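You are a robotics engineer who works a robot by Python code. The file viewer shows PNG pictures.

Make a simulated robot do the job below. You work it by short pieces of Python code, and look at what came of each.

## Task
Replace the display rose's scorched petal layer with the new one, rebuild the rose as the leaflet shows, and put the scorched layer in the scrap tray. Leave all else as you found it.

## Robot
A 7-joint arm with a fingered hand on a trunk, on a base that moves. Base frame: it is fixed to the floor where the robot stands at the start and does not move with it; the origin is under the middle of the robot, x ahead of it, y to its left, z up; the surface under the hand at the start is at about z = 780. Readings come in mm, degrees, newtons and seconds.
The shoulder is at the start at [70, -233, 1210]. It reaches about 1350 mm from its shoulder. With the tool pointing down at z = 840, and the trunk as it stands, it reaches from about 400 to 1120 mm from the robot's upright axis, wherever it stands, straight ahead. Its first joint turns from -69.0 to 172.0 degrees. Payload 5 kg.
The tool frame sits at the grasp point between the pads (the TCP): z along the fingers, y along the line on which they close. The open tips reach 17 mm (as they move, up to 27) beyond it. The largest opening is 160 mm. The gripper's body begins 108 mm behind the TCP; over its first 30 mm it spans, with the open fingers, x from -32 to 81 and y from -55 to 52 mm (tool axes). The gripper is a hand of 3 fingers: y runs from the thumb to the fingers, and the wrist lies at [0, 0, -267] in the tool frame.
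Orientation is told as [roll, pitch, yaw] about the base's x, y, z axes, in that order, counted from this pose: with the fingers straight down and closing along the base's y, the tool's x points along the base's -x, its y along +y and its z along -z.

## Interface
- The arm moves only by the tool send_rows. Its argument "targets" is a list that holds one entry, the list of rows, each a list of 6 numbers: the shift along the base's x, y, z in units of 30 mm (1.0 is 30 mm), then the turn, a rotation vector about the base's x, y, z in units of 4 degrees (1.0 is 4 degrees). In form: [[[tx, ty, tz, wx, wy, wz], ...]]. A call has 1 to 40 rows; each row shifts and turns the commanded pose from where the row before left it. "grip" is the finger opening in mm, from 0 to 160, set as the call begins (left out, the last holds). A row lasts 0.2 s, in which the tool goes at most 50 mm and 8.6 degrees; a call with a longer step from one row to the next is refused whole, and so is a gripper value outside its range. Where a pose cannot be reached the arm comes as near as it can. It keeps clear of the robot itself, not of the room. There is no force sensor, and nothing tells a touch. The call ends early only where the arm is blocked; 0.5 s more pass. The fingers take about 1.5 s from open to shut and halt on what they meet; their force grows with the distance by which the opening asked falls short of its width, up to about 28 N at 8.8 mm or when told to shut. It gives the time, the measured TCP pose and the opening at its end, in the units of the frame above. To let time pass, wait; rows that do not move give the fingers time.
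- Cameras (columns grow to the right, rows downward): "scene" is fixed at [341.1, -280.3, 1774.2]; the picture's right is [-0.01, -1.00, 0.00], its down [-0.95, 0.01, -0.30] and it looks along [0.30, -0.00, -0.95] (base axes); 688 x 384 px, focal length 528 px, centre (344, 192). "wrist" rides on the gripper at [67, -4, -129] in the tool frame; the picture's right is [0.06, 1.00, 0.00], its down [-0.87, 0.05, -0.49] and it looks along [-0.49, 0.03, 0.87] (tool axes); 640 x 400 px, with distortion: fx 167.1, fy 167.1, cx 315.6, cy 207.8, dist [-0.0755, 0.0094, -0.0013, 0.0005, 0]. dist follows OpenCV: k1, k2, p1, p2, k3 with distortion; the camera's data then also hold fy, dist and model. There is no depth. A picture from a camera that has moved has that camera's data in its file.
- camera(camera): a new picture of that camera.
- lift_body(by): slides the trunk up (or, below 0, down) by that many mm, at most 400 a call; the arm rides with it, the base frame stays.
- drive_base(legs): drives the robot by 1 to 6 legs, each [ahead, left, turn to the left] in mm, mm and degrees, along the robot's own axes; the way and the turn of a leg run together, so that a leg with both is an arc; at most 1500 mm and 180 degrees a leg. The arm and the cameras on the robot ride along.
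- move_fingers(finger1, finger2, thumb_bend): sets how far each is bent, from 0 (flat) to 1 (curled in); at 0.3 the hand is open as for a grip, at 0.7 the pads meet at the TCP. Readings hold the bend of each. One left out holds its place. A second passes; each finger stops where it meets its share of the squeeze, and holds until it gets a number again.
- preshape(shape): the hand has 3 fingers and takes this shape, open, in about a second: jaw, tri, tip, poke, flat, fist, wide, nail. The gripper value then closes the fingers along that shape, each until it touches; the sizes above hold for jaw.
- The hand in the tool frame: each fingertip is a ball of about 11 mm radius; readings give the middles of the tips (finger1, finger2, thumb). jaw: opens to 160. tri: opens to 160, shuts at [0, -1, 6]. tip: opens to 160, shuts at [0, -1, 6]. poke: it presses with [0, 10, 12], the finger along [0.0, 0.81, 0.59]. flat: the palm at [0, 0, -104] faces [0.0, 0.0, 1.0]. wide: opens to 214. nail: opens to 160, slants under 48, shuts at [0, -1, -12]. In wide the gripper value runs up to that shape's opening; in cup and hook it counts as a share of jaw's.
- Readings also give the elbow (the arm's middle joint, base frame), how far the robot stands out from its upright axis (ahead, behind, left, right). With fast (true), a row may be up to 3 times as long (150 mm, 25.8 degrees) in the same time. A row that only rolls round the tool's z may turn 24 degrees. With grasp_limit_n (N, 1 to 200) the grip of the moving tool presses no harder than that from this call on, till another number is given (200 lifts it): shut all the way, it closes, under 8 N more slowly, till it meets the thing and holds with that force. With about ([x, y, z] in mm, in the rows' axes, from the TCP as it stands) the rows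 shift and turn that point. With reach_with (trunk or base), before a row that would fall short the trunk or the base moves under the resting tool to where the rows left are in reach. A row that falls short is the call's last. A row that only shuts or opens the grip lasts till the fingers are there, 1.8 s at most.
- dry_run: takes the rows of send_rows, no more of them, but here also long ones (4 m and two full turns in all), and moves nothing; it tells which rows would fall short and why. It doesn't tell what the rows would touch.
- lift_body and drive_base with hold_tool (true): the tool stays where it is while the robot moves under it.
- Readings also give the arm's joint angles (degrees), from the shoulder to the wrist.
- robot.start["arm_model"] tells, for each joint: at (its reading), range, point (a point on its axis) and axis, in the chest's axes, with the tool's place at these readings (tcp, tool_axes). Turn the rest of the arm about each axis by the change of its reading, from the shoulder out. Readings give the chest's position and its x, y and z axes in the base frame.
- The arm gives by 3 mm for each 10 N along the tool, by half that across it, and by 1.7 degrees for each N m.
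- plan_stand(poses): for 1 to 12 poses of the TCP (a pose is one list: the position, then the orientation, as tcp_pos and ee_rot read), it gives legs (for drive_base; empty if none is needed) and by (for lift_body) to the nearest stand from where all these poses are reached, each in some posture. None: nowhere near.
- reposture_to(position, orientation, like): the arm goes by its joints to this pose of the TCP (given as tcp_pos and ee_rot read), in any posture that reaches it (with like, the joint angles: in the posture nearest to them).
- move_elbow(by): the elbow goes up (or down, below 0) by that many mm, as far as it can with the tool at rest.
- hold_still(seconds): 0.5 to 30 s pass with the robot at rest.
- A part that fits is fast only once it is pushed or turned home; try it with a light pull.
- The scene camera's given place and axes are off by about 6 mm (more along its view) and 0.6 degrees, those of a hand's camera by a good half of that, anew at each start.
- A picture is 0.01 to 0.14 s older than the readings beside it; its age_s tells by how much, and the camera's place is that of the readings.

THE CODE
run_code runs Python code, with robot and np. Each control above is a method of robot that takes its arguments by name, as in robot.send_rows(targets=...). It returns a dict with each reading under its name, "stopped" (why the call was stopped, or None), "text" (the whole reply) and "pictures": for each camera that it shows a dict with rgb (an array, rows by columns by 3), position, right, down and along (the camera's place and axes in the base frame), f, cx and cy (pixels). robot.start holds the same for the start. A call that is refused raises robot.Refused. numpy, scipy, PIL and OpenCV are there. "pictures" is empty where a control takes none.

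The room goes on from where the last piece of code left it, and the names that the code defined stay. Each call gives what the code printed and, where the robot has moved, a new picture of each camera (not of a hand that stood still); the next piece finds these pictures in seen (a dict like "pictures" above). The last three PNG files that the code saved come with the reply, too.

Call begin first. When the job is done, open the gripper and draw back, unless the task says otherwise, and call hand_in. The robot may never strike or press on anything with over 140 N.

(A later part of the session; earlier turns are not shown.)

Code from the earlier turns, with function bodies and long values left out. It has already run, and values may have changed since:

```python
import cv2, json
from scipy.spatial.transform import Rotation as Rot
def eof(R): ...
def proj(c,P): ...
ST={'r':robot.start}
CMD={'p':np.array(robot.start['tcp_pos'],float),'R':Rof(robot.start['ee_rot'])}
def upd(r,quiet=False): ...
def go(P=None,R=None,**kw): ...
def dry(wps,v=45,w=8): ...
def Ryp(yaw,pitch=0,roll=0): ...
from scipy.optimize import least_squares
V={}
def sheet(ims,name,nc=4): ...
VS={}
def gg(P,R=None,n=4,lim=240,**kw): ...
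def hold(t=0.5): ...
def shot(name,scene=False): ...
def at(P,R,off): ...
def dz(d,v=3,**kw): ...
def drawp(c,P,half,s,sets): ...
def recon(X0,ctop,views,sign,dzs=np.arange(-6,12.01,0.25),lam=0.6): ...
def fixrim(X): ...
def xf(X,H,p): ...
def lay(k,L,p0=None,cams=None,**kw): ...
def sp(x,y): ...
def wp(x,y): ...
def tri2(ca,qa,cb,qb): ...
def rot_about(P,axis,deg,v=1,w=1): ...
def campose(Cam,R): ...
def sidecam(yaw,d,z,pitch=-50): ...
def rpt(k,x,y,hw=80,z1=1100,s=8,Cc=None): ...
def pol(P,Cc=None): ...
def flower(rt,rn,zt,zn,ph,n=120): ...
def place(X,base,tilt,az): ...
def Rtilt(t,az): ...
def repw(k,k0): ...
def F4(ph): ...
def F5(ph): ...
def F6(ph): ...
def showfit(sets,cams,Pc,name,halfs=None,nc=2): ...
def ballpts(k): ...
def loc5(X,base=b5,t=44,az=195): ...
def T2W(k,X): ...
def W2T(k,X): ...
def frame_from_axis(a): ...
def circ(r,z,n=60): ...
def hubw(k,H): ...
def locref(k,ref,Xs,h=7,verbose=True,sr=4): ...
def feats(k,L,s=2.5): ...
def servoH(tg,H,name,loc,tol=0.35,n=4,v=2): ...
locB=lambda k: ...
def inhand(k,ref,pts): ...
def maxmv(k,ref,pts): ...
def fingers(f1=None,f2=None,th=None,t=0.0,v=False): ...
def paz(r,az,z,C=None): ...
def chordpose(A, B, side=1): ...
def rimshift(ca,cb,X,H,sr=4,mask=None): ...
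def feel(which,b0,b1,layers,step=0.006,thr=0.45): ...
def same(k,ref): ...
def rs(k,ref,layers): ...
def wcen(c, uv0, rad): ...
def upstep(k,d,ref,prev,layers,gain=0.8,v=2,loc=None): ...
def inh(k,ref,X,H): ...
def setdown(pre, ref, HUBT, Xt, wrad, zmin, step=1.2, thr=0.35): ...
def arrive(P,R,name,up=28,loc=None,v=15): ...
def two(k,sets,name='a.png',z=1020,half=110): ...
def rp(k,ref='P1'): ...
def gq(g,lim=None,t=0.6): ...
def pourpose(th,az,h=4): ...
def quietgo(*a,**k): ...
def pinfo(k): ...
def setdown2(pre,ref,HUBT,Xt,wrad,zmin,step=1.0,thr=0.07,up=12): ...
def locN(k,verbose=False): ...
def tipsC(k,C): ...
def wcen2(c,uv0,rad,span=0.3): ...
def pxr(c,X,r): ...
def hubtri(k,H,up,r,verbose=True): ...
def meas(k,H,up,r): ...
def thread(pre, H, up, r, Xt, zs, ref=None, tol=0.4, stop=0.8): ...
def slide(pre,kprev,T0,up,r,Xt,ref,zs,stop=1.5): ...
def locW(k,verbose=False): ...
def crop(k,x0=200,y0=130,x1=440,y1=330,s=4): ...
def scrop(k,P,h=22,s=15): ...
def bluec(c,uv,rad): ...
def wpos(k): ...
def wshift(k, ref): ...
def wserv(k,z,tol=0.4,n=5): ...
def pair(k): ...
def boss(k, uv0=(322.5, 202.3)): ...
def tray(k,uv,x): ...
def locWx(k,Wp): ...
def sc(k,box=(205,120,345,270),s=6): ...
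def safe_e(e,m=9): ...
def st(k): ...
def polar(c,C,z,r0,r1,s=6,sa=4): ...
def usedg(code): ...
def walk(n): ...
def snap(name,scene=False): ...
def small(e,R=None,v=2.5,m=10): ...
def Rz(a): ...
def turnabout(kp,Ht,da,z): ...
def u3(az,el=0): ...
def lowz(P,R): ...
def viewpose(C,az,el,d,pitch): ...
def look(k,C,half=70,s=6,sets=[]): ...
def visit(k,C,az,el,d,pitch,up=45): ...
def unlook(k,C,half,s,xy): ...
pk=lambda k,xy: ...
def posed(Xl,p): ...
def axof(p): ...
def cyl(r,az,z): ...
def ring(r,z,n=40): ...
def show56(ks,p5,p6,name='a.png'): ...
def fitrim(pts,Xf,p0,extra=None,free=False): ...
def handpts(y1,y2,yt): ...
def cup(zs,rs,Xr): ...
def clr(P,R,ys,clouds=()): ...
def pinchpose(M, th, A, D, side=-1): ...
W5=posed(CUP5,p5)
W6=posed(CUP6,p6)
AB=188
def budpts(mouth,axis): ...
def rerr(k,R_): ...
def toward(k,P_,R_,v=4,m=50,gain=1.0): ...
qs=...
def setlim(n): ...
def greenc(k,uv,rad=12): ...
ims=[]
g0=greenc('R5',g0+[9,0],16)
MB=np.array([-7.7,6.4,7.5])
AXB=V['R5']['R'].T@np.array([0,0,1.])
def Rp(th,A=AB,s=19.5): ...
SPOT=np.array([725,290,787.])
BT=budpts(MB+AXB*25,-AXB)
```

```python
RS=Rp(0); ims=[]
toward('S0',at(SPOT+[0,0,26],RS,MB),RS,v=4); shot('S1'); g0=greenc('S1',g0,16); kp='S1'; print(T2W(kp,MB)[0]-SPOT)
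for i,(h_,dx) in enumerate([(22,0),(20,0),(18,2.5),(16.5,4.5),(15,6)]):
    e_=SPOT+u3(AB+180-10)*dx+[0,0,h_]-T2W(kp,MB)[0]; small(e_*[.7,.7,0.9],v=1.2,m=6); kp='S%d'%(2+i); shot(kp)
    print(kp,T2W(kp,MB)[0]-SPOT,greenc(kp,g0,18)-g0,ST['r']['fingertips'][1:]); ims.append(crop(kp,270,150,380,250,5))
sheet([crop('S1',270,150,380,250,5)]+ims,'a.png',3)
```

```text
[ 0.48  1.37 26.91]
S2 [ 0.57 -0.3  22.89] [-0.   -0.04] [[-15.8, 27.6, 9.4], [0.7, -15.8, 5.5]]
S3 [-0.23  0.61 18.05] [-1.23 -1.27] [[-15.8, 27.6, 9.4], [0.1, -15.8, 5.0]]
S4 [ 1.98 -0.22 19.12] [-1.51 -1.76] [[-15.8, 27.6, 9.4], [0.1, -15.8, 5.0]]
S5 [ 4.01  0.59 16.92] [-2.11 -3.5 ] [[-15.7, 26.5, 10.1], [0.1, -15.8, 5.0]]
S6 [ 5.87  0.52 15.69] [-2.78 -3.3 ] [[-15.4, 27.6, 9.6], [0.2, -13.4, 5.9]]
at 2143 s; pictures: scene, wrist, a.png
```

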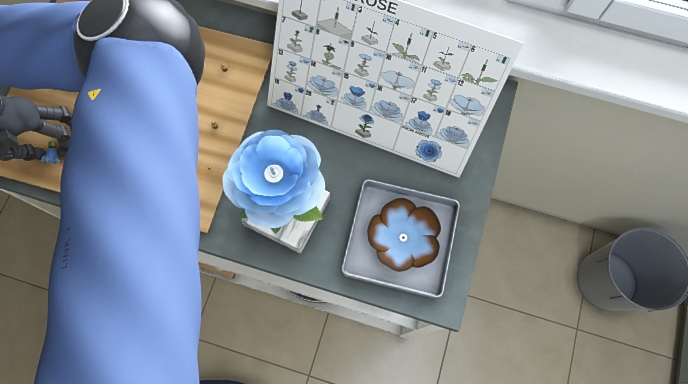

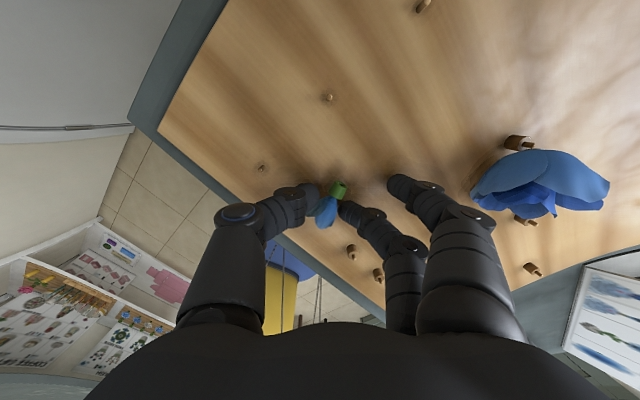

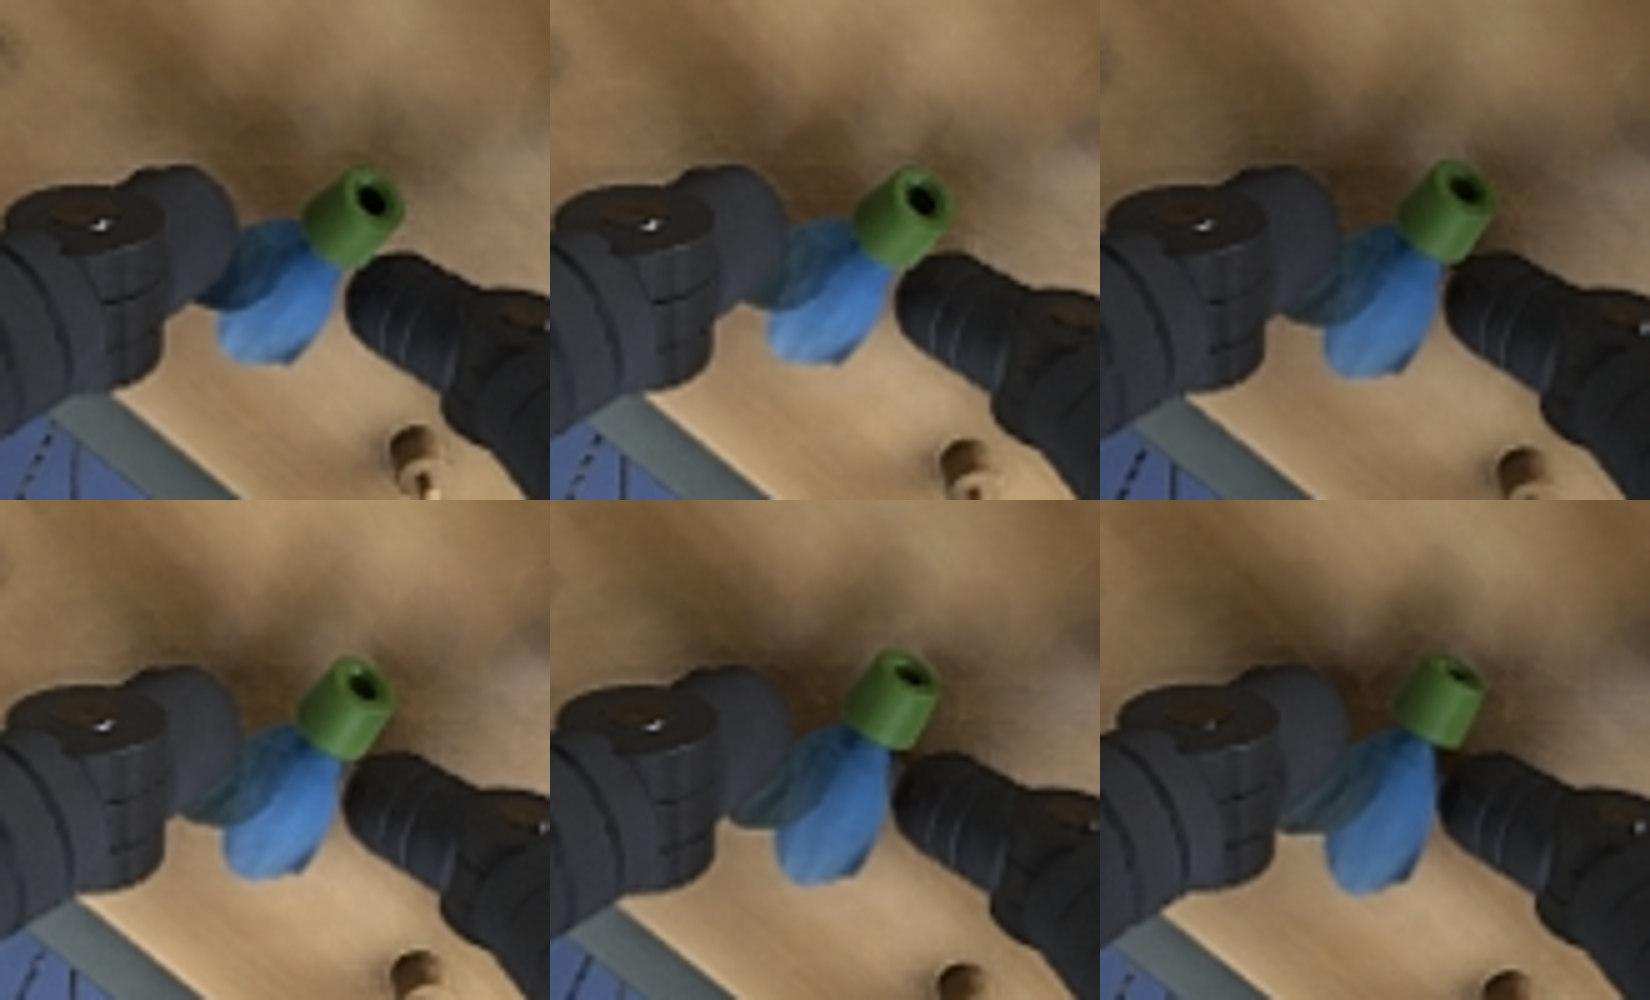

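```python
r=fingers(f2=0.595,th=0.67,t=1.0,v=True); shot('S7',True)
hold(1.5); shot('S8')
sheet([crop(k_,270,150,380,250,6) for k_ in ('S6','S7','S8')],'a.png',3)
```

```text
fingers {'finger2': 0.595, 'thumb_bend': 0.67} [0.42, 0.59, 0.68] [[14.5, 65.8, 6.8], [-15.9, 30.0, 10.8], [0.4, -20.0, 6.4]] 72.5
at 2148 s; pictures: scene, wrist, a.png
```

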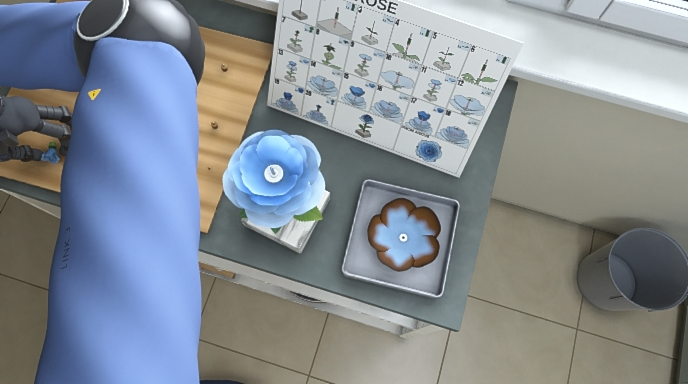

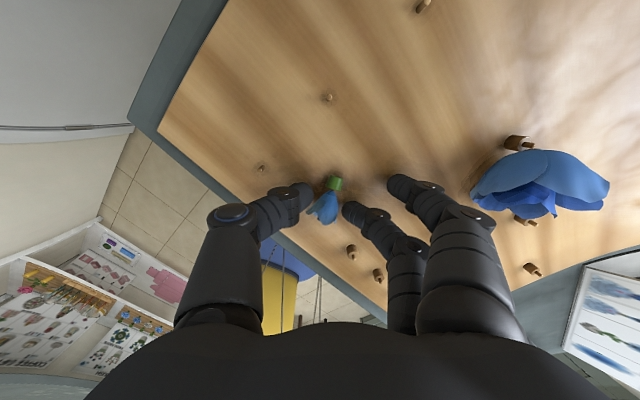

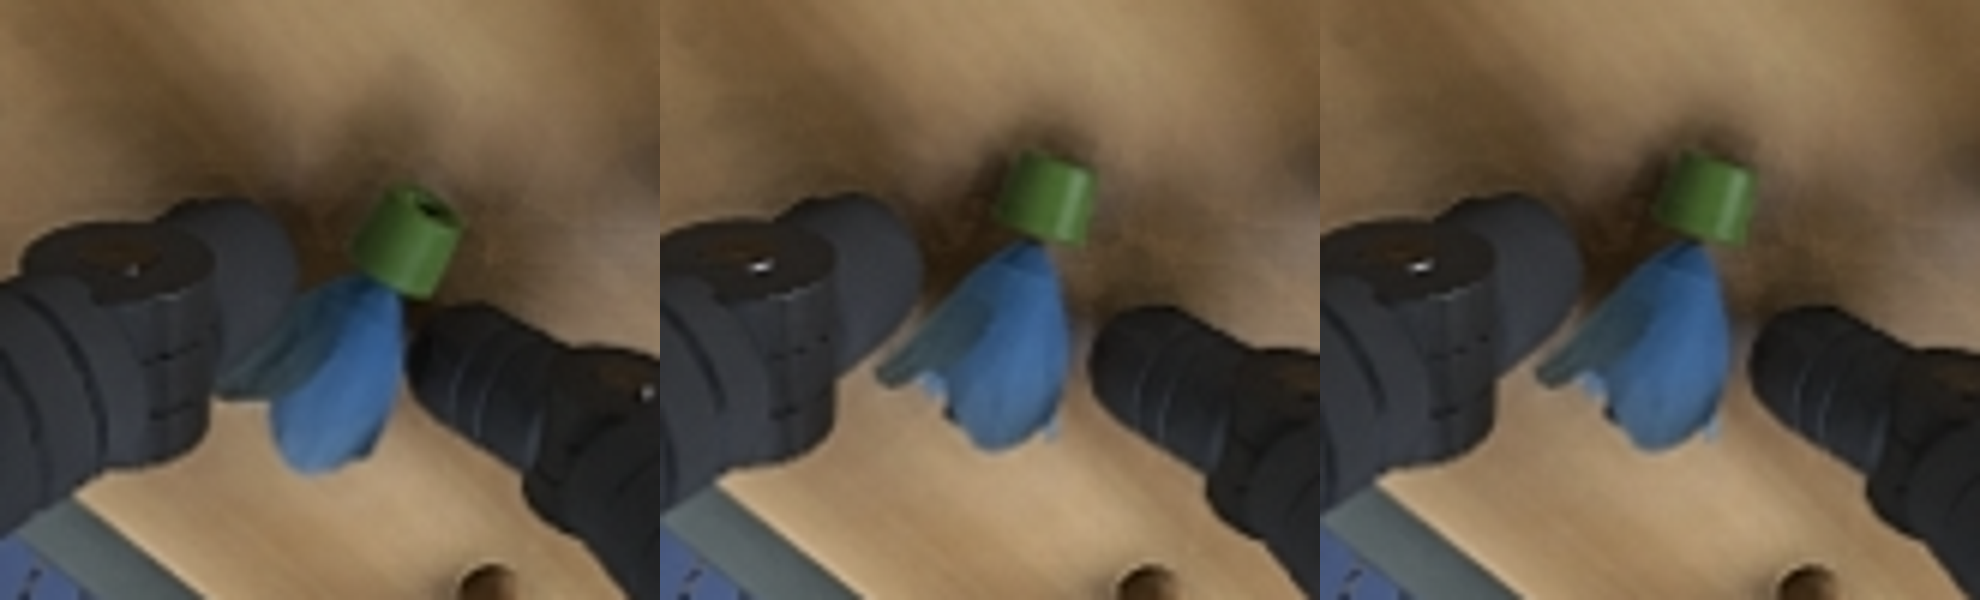

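```python
fingers(f2=0.56,th=0.62); small([0,0,10],v=3); dz(20,v=6,quiet=True); gq(46,200); fingers(f1=0.42); shot('S9',True); print(ST['r']['fingertips'])
gg(at(SPOT+[5,0,55],Rp(62),MB),Rp(62),n=3,v=15,w=4,lim=200); shot('S10',True)
Cq=SPOT+[10,0,10]
sheet([drawp(V[k_],Cq,45,8,[]) for k_ in ('S8','S9','S10')],'a.png',3)
```

```text
[[15.1, 67.6, 5.9], [-15.0, 33.0, 5.7], [0.6, -34.9, 5.0]]
t 2162.1 tcp [726.3, 299.5, 850.4] rot [35.9, 55.8, -133.0] open 87.5 stop None J [85.0, -16.2, -134.7, 96.9, -85.4, -67.3, -68.9]
[379, 375, 469, 467, 467]
at 2163 s; pictures: scene, wrist
```

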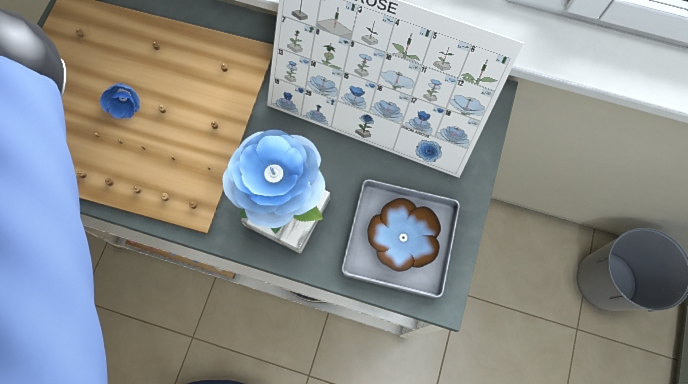

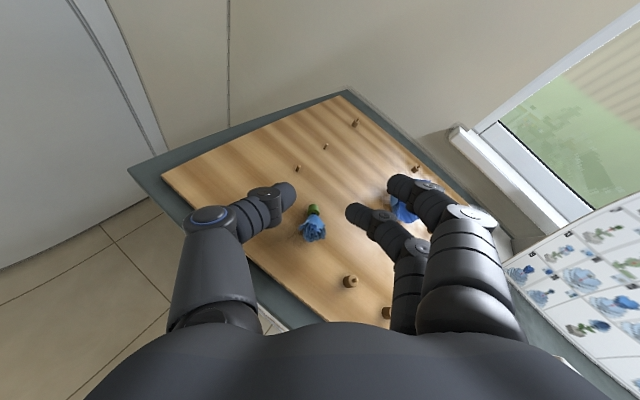

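```python
sheet([drawp(V[k_],Cq,40,8,[]) for k_ in ('S8','S9','S10')],'a.png',3)
for k_ in ('S8','S9','S10'): print(V[k_]['position'])
```

```text
[788.   336.71 941.55]
[787.25 334.75 971.25]
[631.35 322.57 960.94]
at 2163 s; pictures: a.png
```

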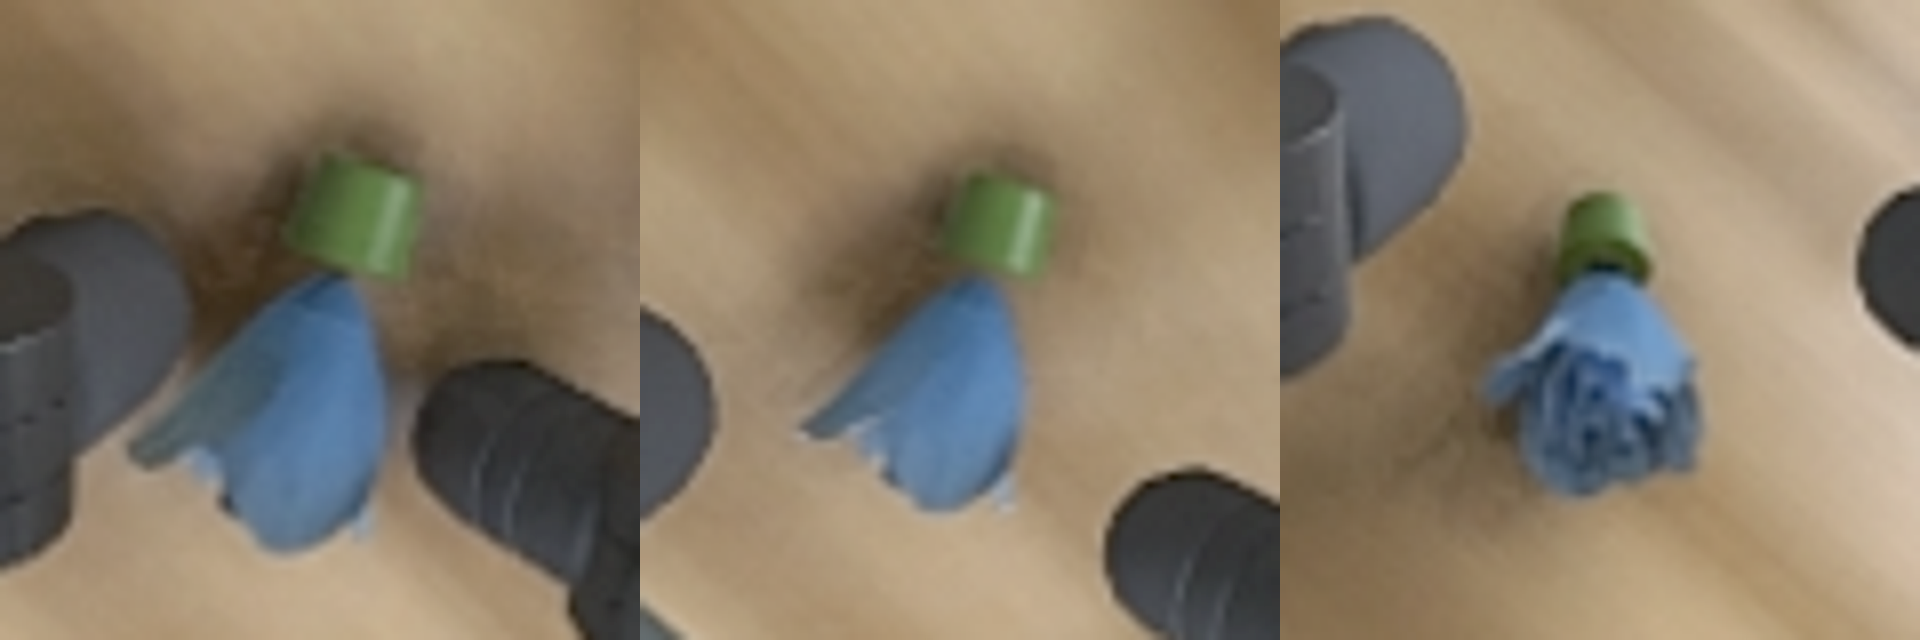

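```python
def undraw(k,C,half,s,xy): return np.round(proj(V[k],C)[0])-half+np.array(xy,float)/s-0.5
obs={0:{'S8':(372,168),'S9':(372,183),'S10':(318,225)},11:{'S8':(345,255),'S9':(352,258),'S10':(324,265)},44:{'S8':(255,510),'S9':(275,475),'S10':(320,425)}}
def fitbud(obs,C,half,s,x0):
    def f(p):
        ax=u3(p[3],p[4]); return np.concatenate([(proj(V[k_],p[:3]+ax*d_)[0]-undraw(k_,C,half,s,xy))*(0.5 if d_>30 else 1) for d_,D_ in obs.items() for k_,xy in D_.items()])
    s_=least_squares(f,x0); print(s_.x,np.abs(s_.fun).max()); return s_.x
pb=fitbud(obs,Cq,40,8,np.r_[760,295,795,188,10.])
BP=budpts(pb[:3],u3(pb[3],pb[4]))
sheet([drawp(V[k_],Cq,40,8,[(BP,(255,0,0))]) for k_ in ('S8','S9','S10')],'a.png',3)
print(pb[:3]+u3(pb[3],pb[4])*30)
```

```text
[753.91 294.61 792.28 191.36  20.82] 0.8468086004920679
[726.42 289.08 802.95]
at 2163 s; pictures: a.png
```

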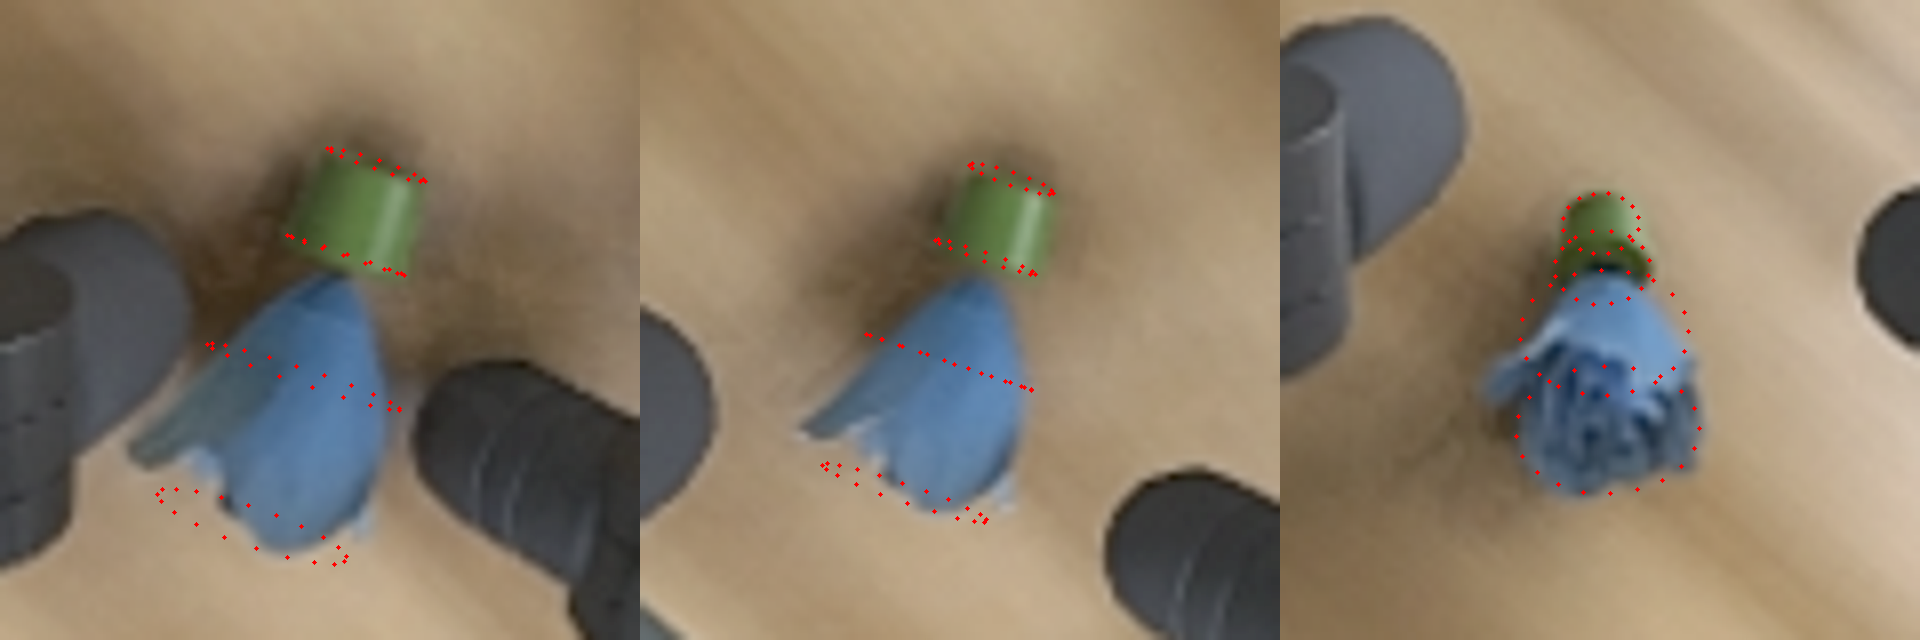

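```python
axb=u3(pb[3],pb[4]); Mp=pb[:3]+axb*32; print(Mp)
for th_ in (66,60):
    PB2,RB2,yB=pinchpose(Mp,th_,191.4,47); print(th_,clr(PB2,RB2,(66,yB+8,yB+8),(W5,W6)),clr(PB2,RB2,(66,yB,yB),(W5,W6))); dry([(PB2+[0,0,20],RB2),(PB2,RB2)])
```

```text
[724.58 288.71 803.66]
66 [ 2.9 12.3 67.2 74.3] [ 5.3 10.7 67.2 74.3]
every row is in reach
fingertips at the last pose, as now bent (base frame): [[752.0, 238.0, 845.0], [733.0, 257.0, 808.0], [717.0, 324.0, 799.0]]
60 [ 3.1 16.8 64.1 71.7] [ 5.3 15.2 64.1 71.7]
every row is in reach
fingertips at the last pose, as now bent (base frame): [[756.0, 239.0, 843.0], [733.0, 257.0, 808.0], [717.0, 324.0, 800.0]]
at 2163 s; pictures: scene, wrist
```

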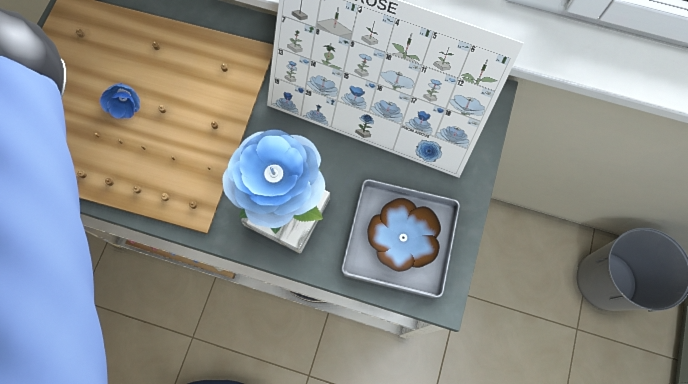

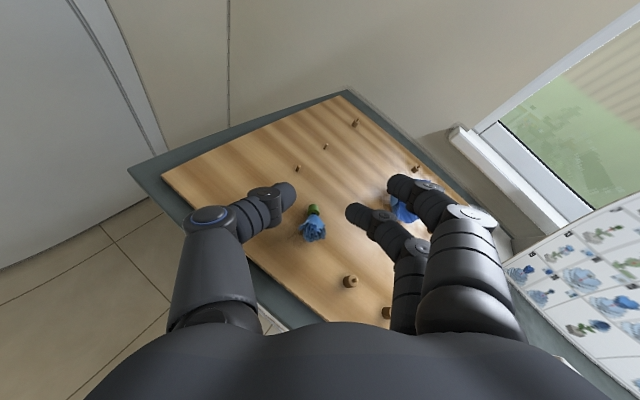

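```python
PB2,RB2,yB=pinchpose(Mp+[0,0,0.5],66,191.4,47)
fingers(f2=0.605,th=0.61,v=True)
go(CMD['p']+(PB2+[0,0,22]-V['S10']['tcp']),RB2@V['S10']['R'].T@CMD['R'],v=4,w=2); shot('T0_'); print(V['T0_']['tcp']-PB2,rerr('T0_',RB2))
toward('T0_',PB2+[0,0,7],RB2,v=3); shot('T1_'); print(V['T1_']['tcp']-PB2,rerr('T1_',RB2))
toward('T1_',PB2+[0,0,0.5],RB2,v=1.5); shot('T2_'); print(V['T2_']['tcp']-PB2,rerr('T2_',RB2),ballpts('T2_')-Mp)
sheet([drawp(V[k_],Mp,40,8,[(BP,(255,0,0))]) for k_ in ('T0_','T1_','T2_')],'a.png',3)
```

```text
fingers {'finger2': 0.605, 'thumb_bend': 0.61} [0.42, 0.6, 0.61] [[15.1, 67.6, 5.9], [-15.1, 30.2, 6.6], [0.2, -29.6, 4.9]] 82.5
t 2165.1 tcp [720.6, 290.0, 834.4] rot [36.0, 60.1, -128.6] open 82.5 stop None J [81.1, -10.0, -133.5, 98.5, -76.5, -79.6, -80.0]
[-1.05  0.15 21.09] [ 0.02  0.12 -0.05]
[0.1  0.02 6.33] [ 0.    0.11 -0.05]
[-0.52  1.42  1.28] [ 0.04 -0.38 -0.09] [[ 28.66 -51.45  40.99]
 [  7.74 -29.35   3.78]
 [ -7.9   30.29   0.35]]
at 2169 s; pictures: scene, wrist, a.png
```

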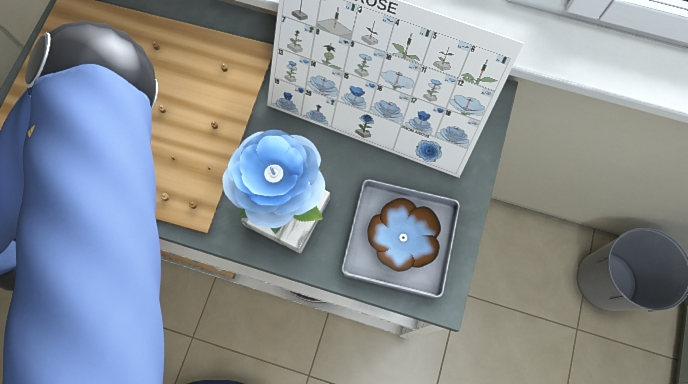

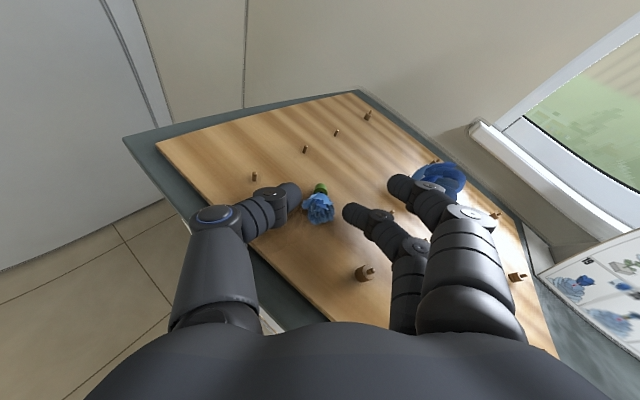

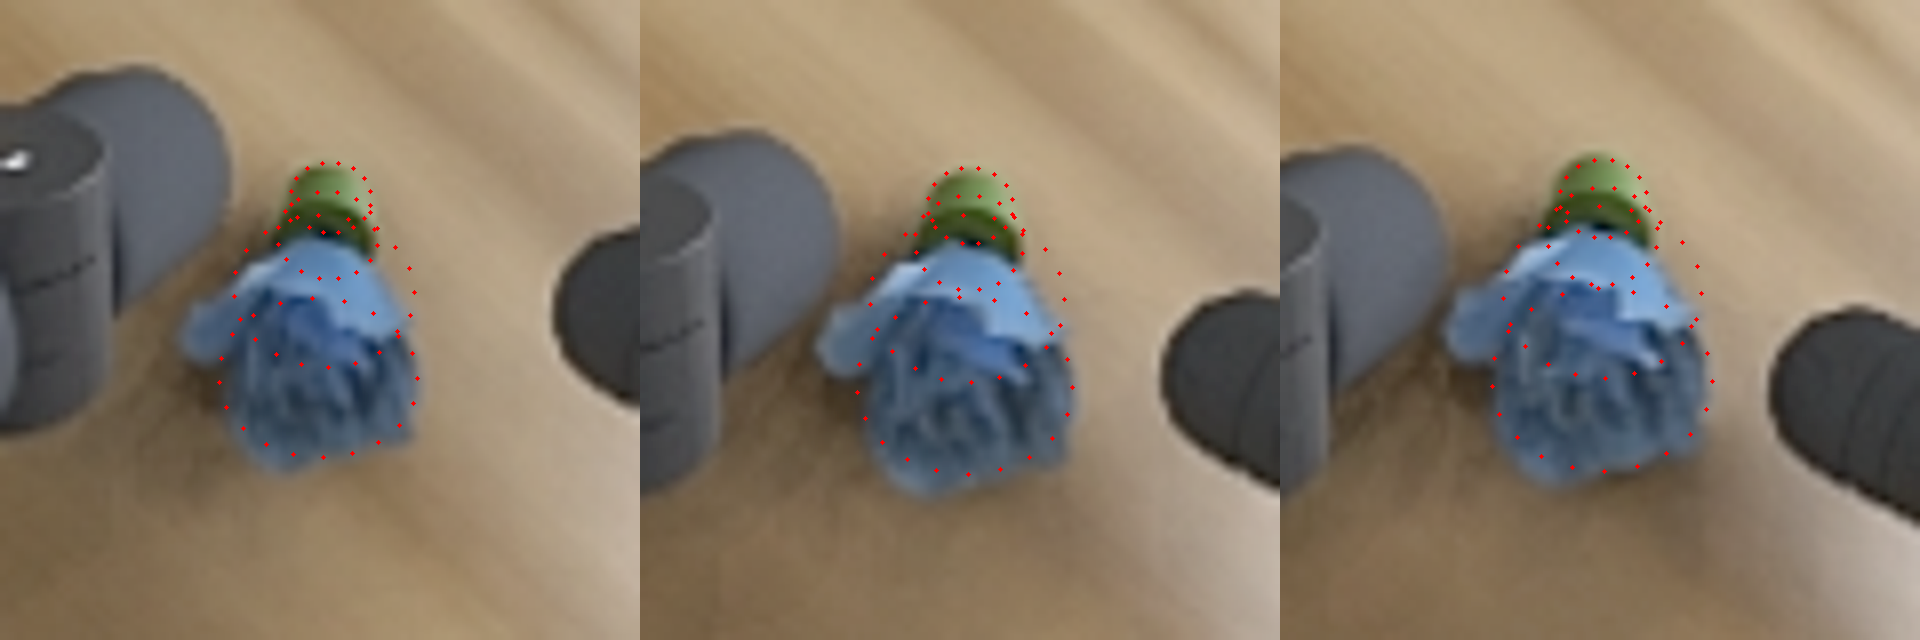

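```python
small([0.2,-0.3,-1.3],v=1,m=3); setlim(3); shot('T3_'); print(ballpts('T3_')-Mp); ims=[crop('T3_',280,165,360,240,6)]
for a_,b_ in ((0.63,0.63),(0.645,0.642),(0.665,0.648),(0.70,0.65)):
    r=fingers(f2=a_,th=b_); snap('T4_'); print(r['bend'],r['fingertips'][1:]); ims.append(crop('T4_',280,165,360,240,6))
small([-1.5,0,6],v=2); shot('T5_'); ims.append(crop('T5_',280,165,360,240,6)); print(ST['r']['fingertips'])
sheet(ims,'a.png',3)
```

```text
[[ 28.93 -53.21  39.5 ]
 [  7.99 -31.08   2.32]
 [ -7.63  28.57  -1.06]]
[0.42, 0.62, 0.64] [[-15.0, 26.4, 7.0], [0.7, -26.3, 5.5]]
[0.42, 0.63, 0.65] [[-14.4, 23.0, 7.3], [0.4, -23.8, 4.9]]
[0.42, 0.65, 0.63] [[-15.0, 21.7, 7.2], [0.5, -25.1, 5.1]]
[0.42, 0.63, 0.65] [[-15.9, 22.6, 7.9], [-0.3, -22.0, 4.6]]
[[15.1, 67.6, 5.9], [-15.9, 22.6, 7.9], [-0.3, -22.0, 4.6]]
at 2177 s; pictures: scene, wrist, a.png
```

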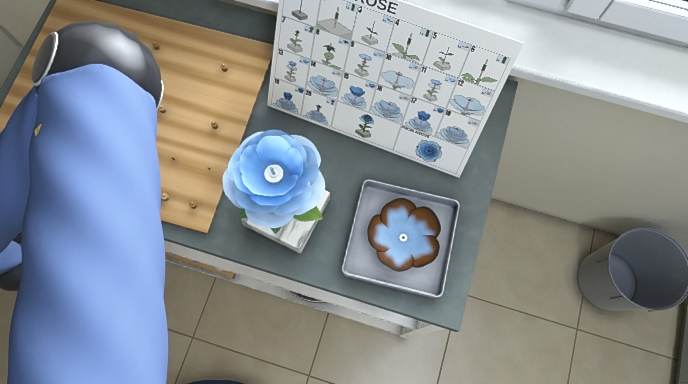

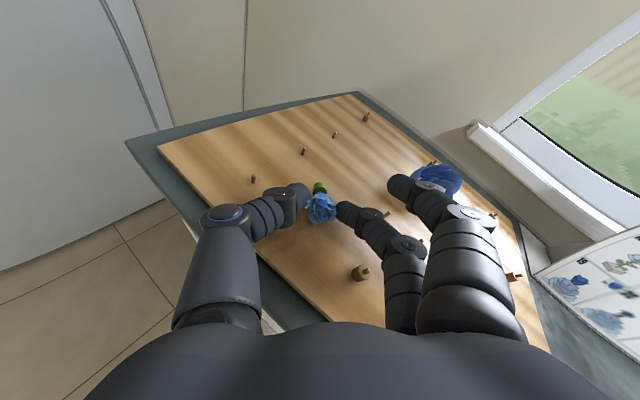

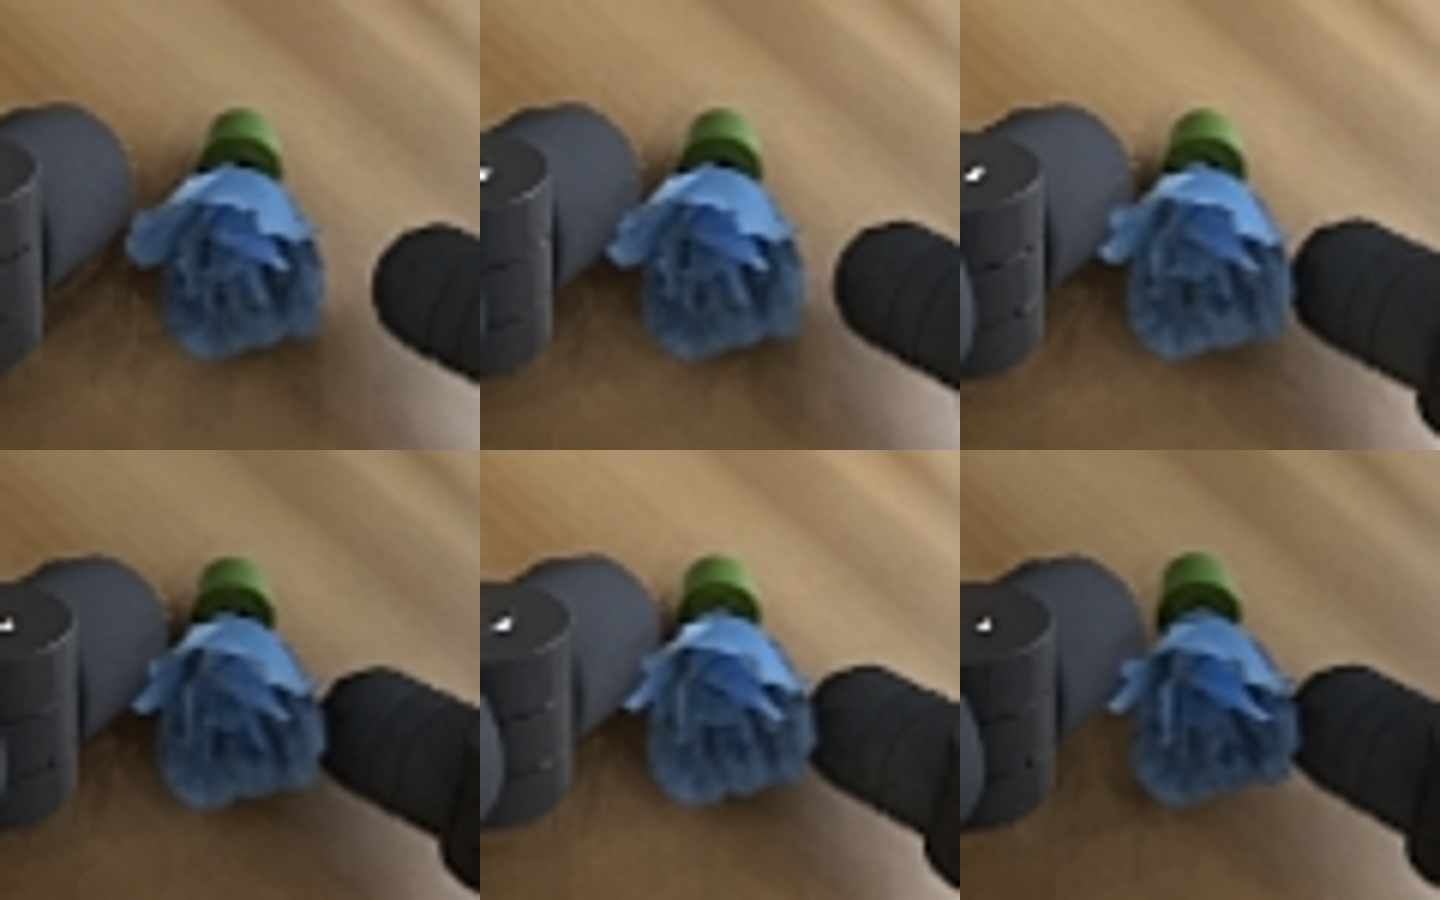

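```python
AX2=V['T3_']['R'].T@axb; MO2=W2T('T3_',pb[:3])[0]; print(AX2,MO2)
dz(22,v=5,quiet=True)
Rup=Rot.align_vectors([[0,0,1]],[CMD['R']@AX2])[0].as_matrix()@CMD['R']; print(eof(Rup))
gg(at(SPOT+[0,0,25],Rup,MO2),Rup,n=3,v=10,w=3,lim=200); shot('U0',True)
Rup=Rot.align_vectors([[0,0,1]],[V['U0']['R']@AX2])[0].as_matrix()@V['U0']['R']
toward('U0',at(SPOT+[0,0,8],Rup,MO2),Rup,v=3); shot('U1',True)
BT=budpts(MO2,AX2); Cq=T2W('U1',MO2+AX2*22)[0]
sheet([drawp(V['U1'],Cq,35,12,[(T2W('U1',BT),(255,0,0))]),drawp(VS['U1'],Cq,21,20,[(T2W('U1',BT),(255,0,0))])],'a.png',2)
```

```text
[-0.06 -0.02 -1.  ] [-5.69 -0.36 38.02]
  ERR [0.85 2.98 0.77]
[  -1.27   -3.35 -150.16]
t 2184.9 tcp [733.6, 294.1, 848.3] rot [0.8, -3.1, -149.0] open 75.1 stop None J [88.5, -3.5, -114.3, 77.1, -68.6, 5.3, -129.7]
[369, 368, 507, 497, 494]
at 2188 s; pictures: scene, wrist, a.png
```

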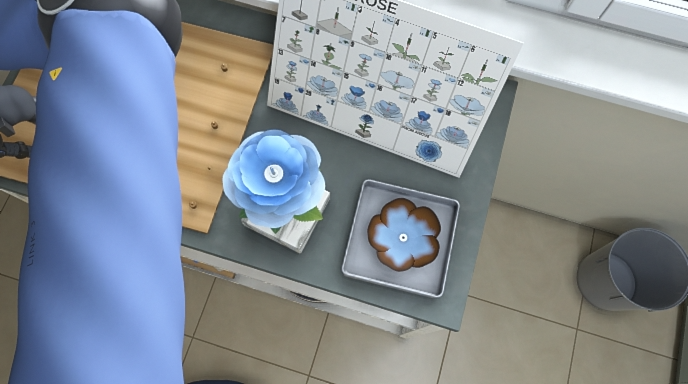

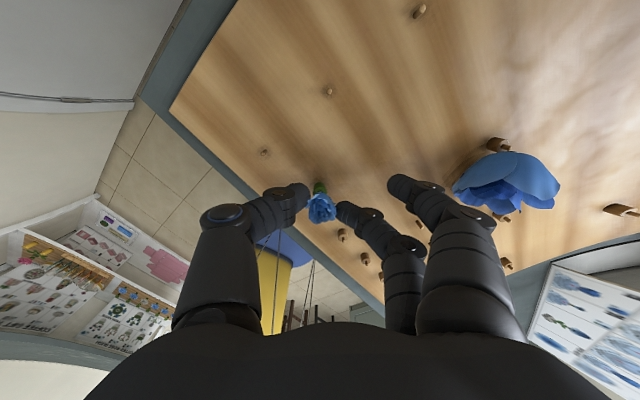

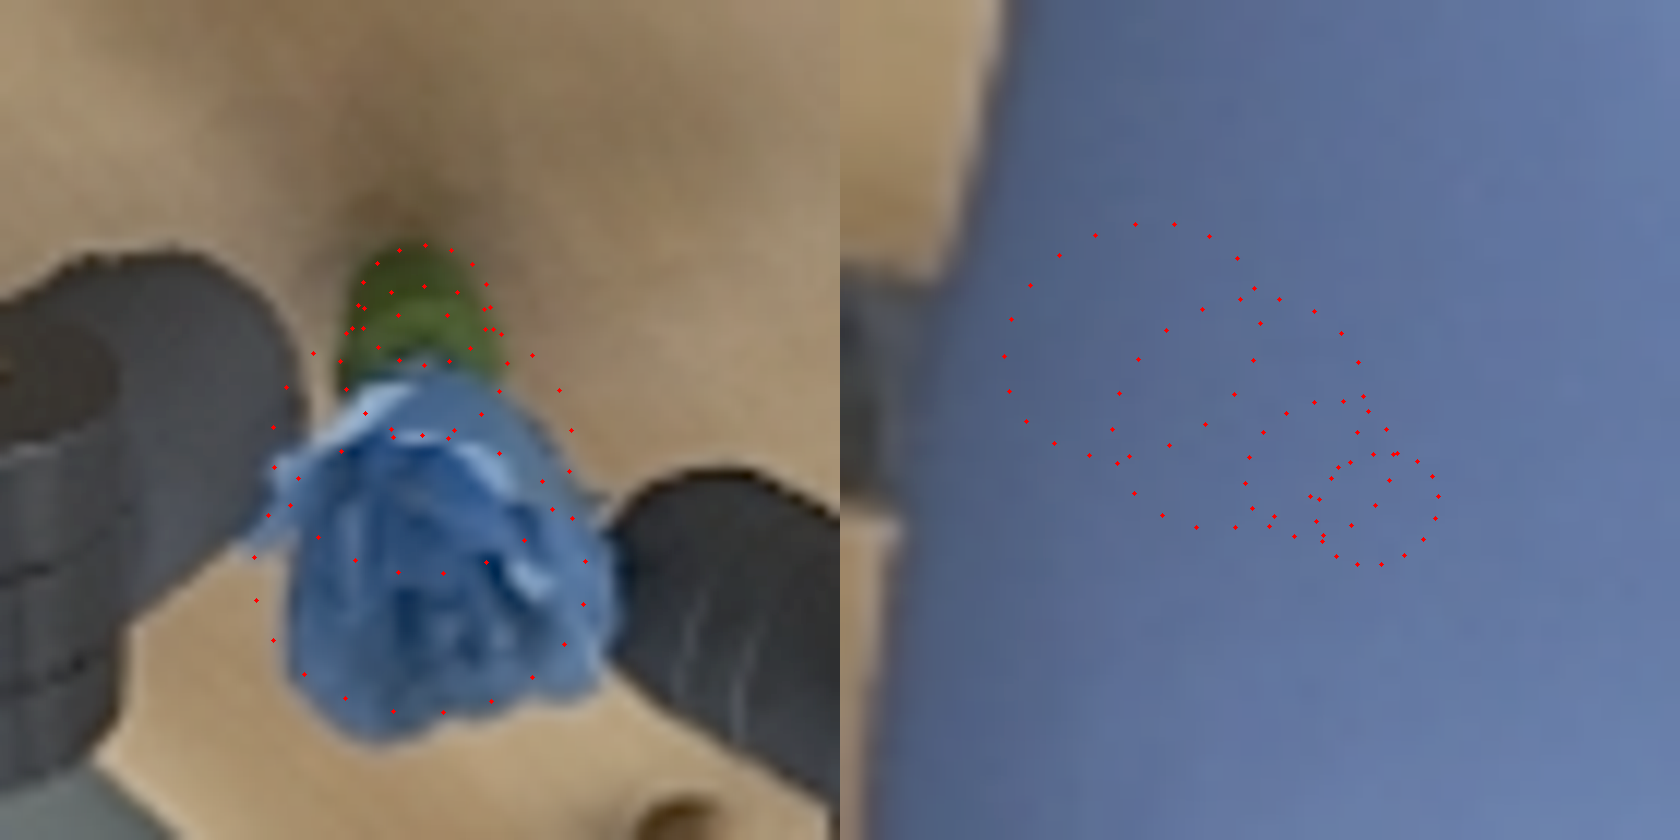

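```python
AX2=AX2+[0,0.065,0]; AX2/=np.linalg.norm(AX2); MO2=MO2+[0,-0.4,0]
Rup=Rot.align_vectors([[0,0,1]],[V['U1']['R']@AX2])[0].as_matrix()@V['U1']['R']
toward('U1',at(SPOT+[0,0,4],Rup,MO2),Rup,v=2); shot('U2'); print(T2W('U2',MO2)[0]-SPOT)
def budshift(k,ref):
    A_=np.log(V[ref]['rgb'][178:226,302:340].astype(np.float32)+10); B_=np.log(V[k]['rgb'][174:230,298:344].astype(np.float32)+10)
    A_=(A_[...,2]-A_[...,0]).astype(np.float32); B_=(B_[...,2]-B_[...,0]).astype(np.float32)
    up=lambda I: cv2.resize(I,None,fx=10,fy=10,interpolation=cv2.INTER_CUBIC)
    m_=cv2.matchTemplate(up(B_),up(A_),cv2.TM_CCOEFF_NORMED); _,mx,_,loc=cv2.minMaxLoc(m_); return np.array(loc)/10-4,round(mx,3)
for i in range(7):
    small([0,0,-1],v=1,m=2); shot('U3'); d_,m_=budshift('U3','U2'); h_=T2W('U3',MO2)[0]-SPOT; print(h_,d_,m_)
    if np.abs(d_).max()>0.15 or h_[2]<-1.5: break
sheet([crop(k_,280,165,360,240,8) for k_ in ('U2','U3')],'a.png',2)
```

```text
[1.19 0.01 3.84]
[1.09 0.01 3.84] [0. 0.] 1.0
[-0.01  1.13  2.48] [0. 0.] 0.999
[0.44 0.19 1.08] [0.1 0.2] 0.996
at 2192 s; pictures: scene, wrist, a.png
```

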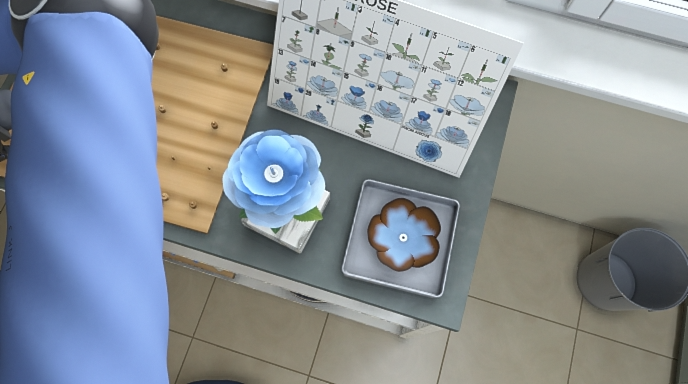

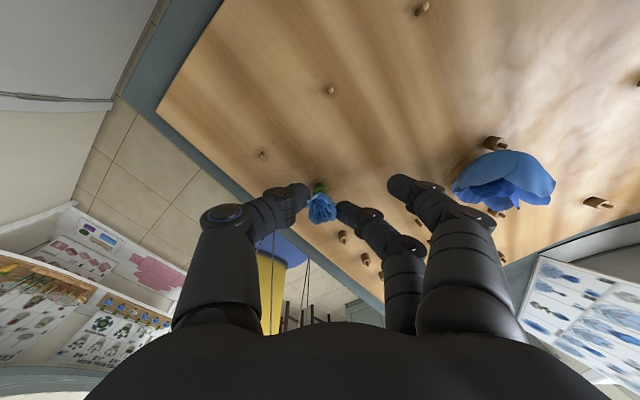

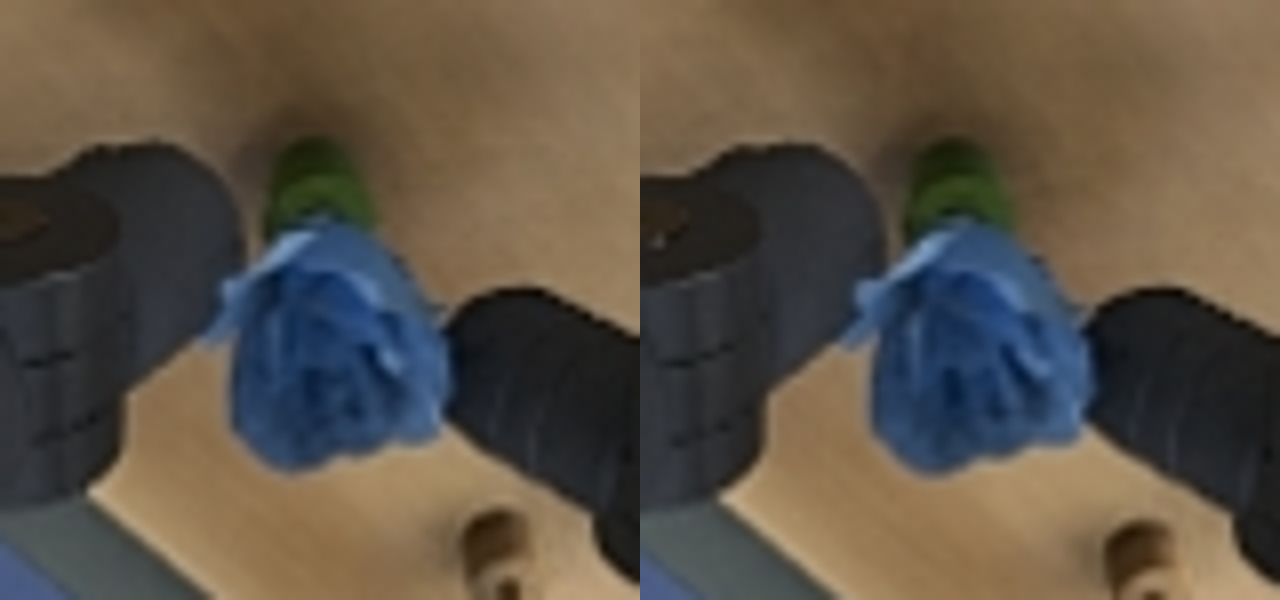

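```python
r=fingers(f2=0.625,th=0.63,t=1.0,v=True); shot('U4'); print(budshift('U4','U3'))
r=fingers(f2=0.60,th=0.60,t=0.5,v=True); shot('U5'); print(budshift('U5','U4'))
sheet([crop(k_,280,165,360,240,8) for k_ in ('U3','U4','U5')],'a.png',3)
```

```text
fingers {'finger2': 0.625, 'thumb_bend': 0.63} [0.42, 0.6, 0.63] [[15.1, 67.6, 5.9], [-14.8, 30.0, 9.6], [0.4, -25.4, 4.7]] 78.7
(array([-0.8, -4. ]), 0.955)
fingers {'finger2': 0.6, 'thumb_bend': 0.6} [0.42, 0.58, 0.6] [[15.1, 67.6, 5.9], [-15.1, 33.2, 8.8], [0.2, -31.4, 4.8]] 84.9
(array([-1. , -0.1]), 0.99)
at 2197 s; pictures: scene, wrist, a.png
```

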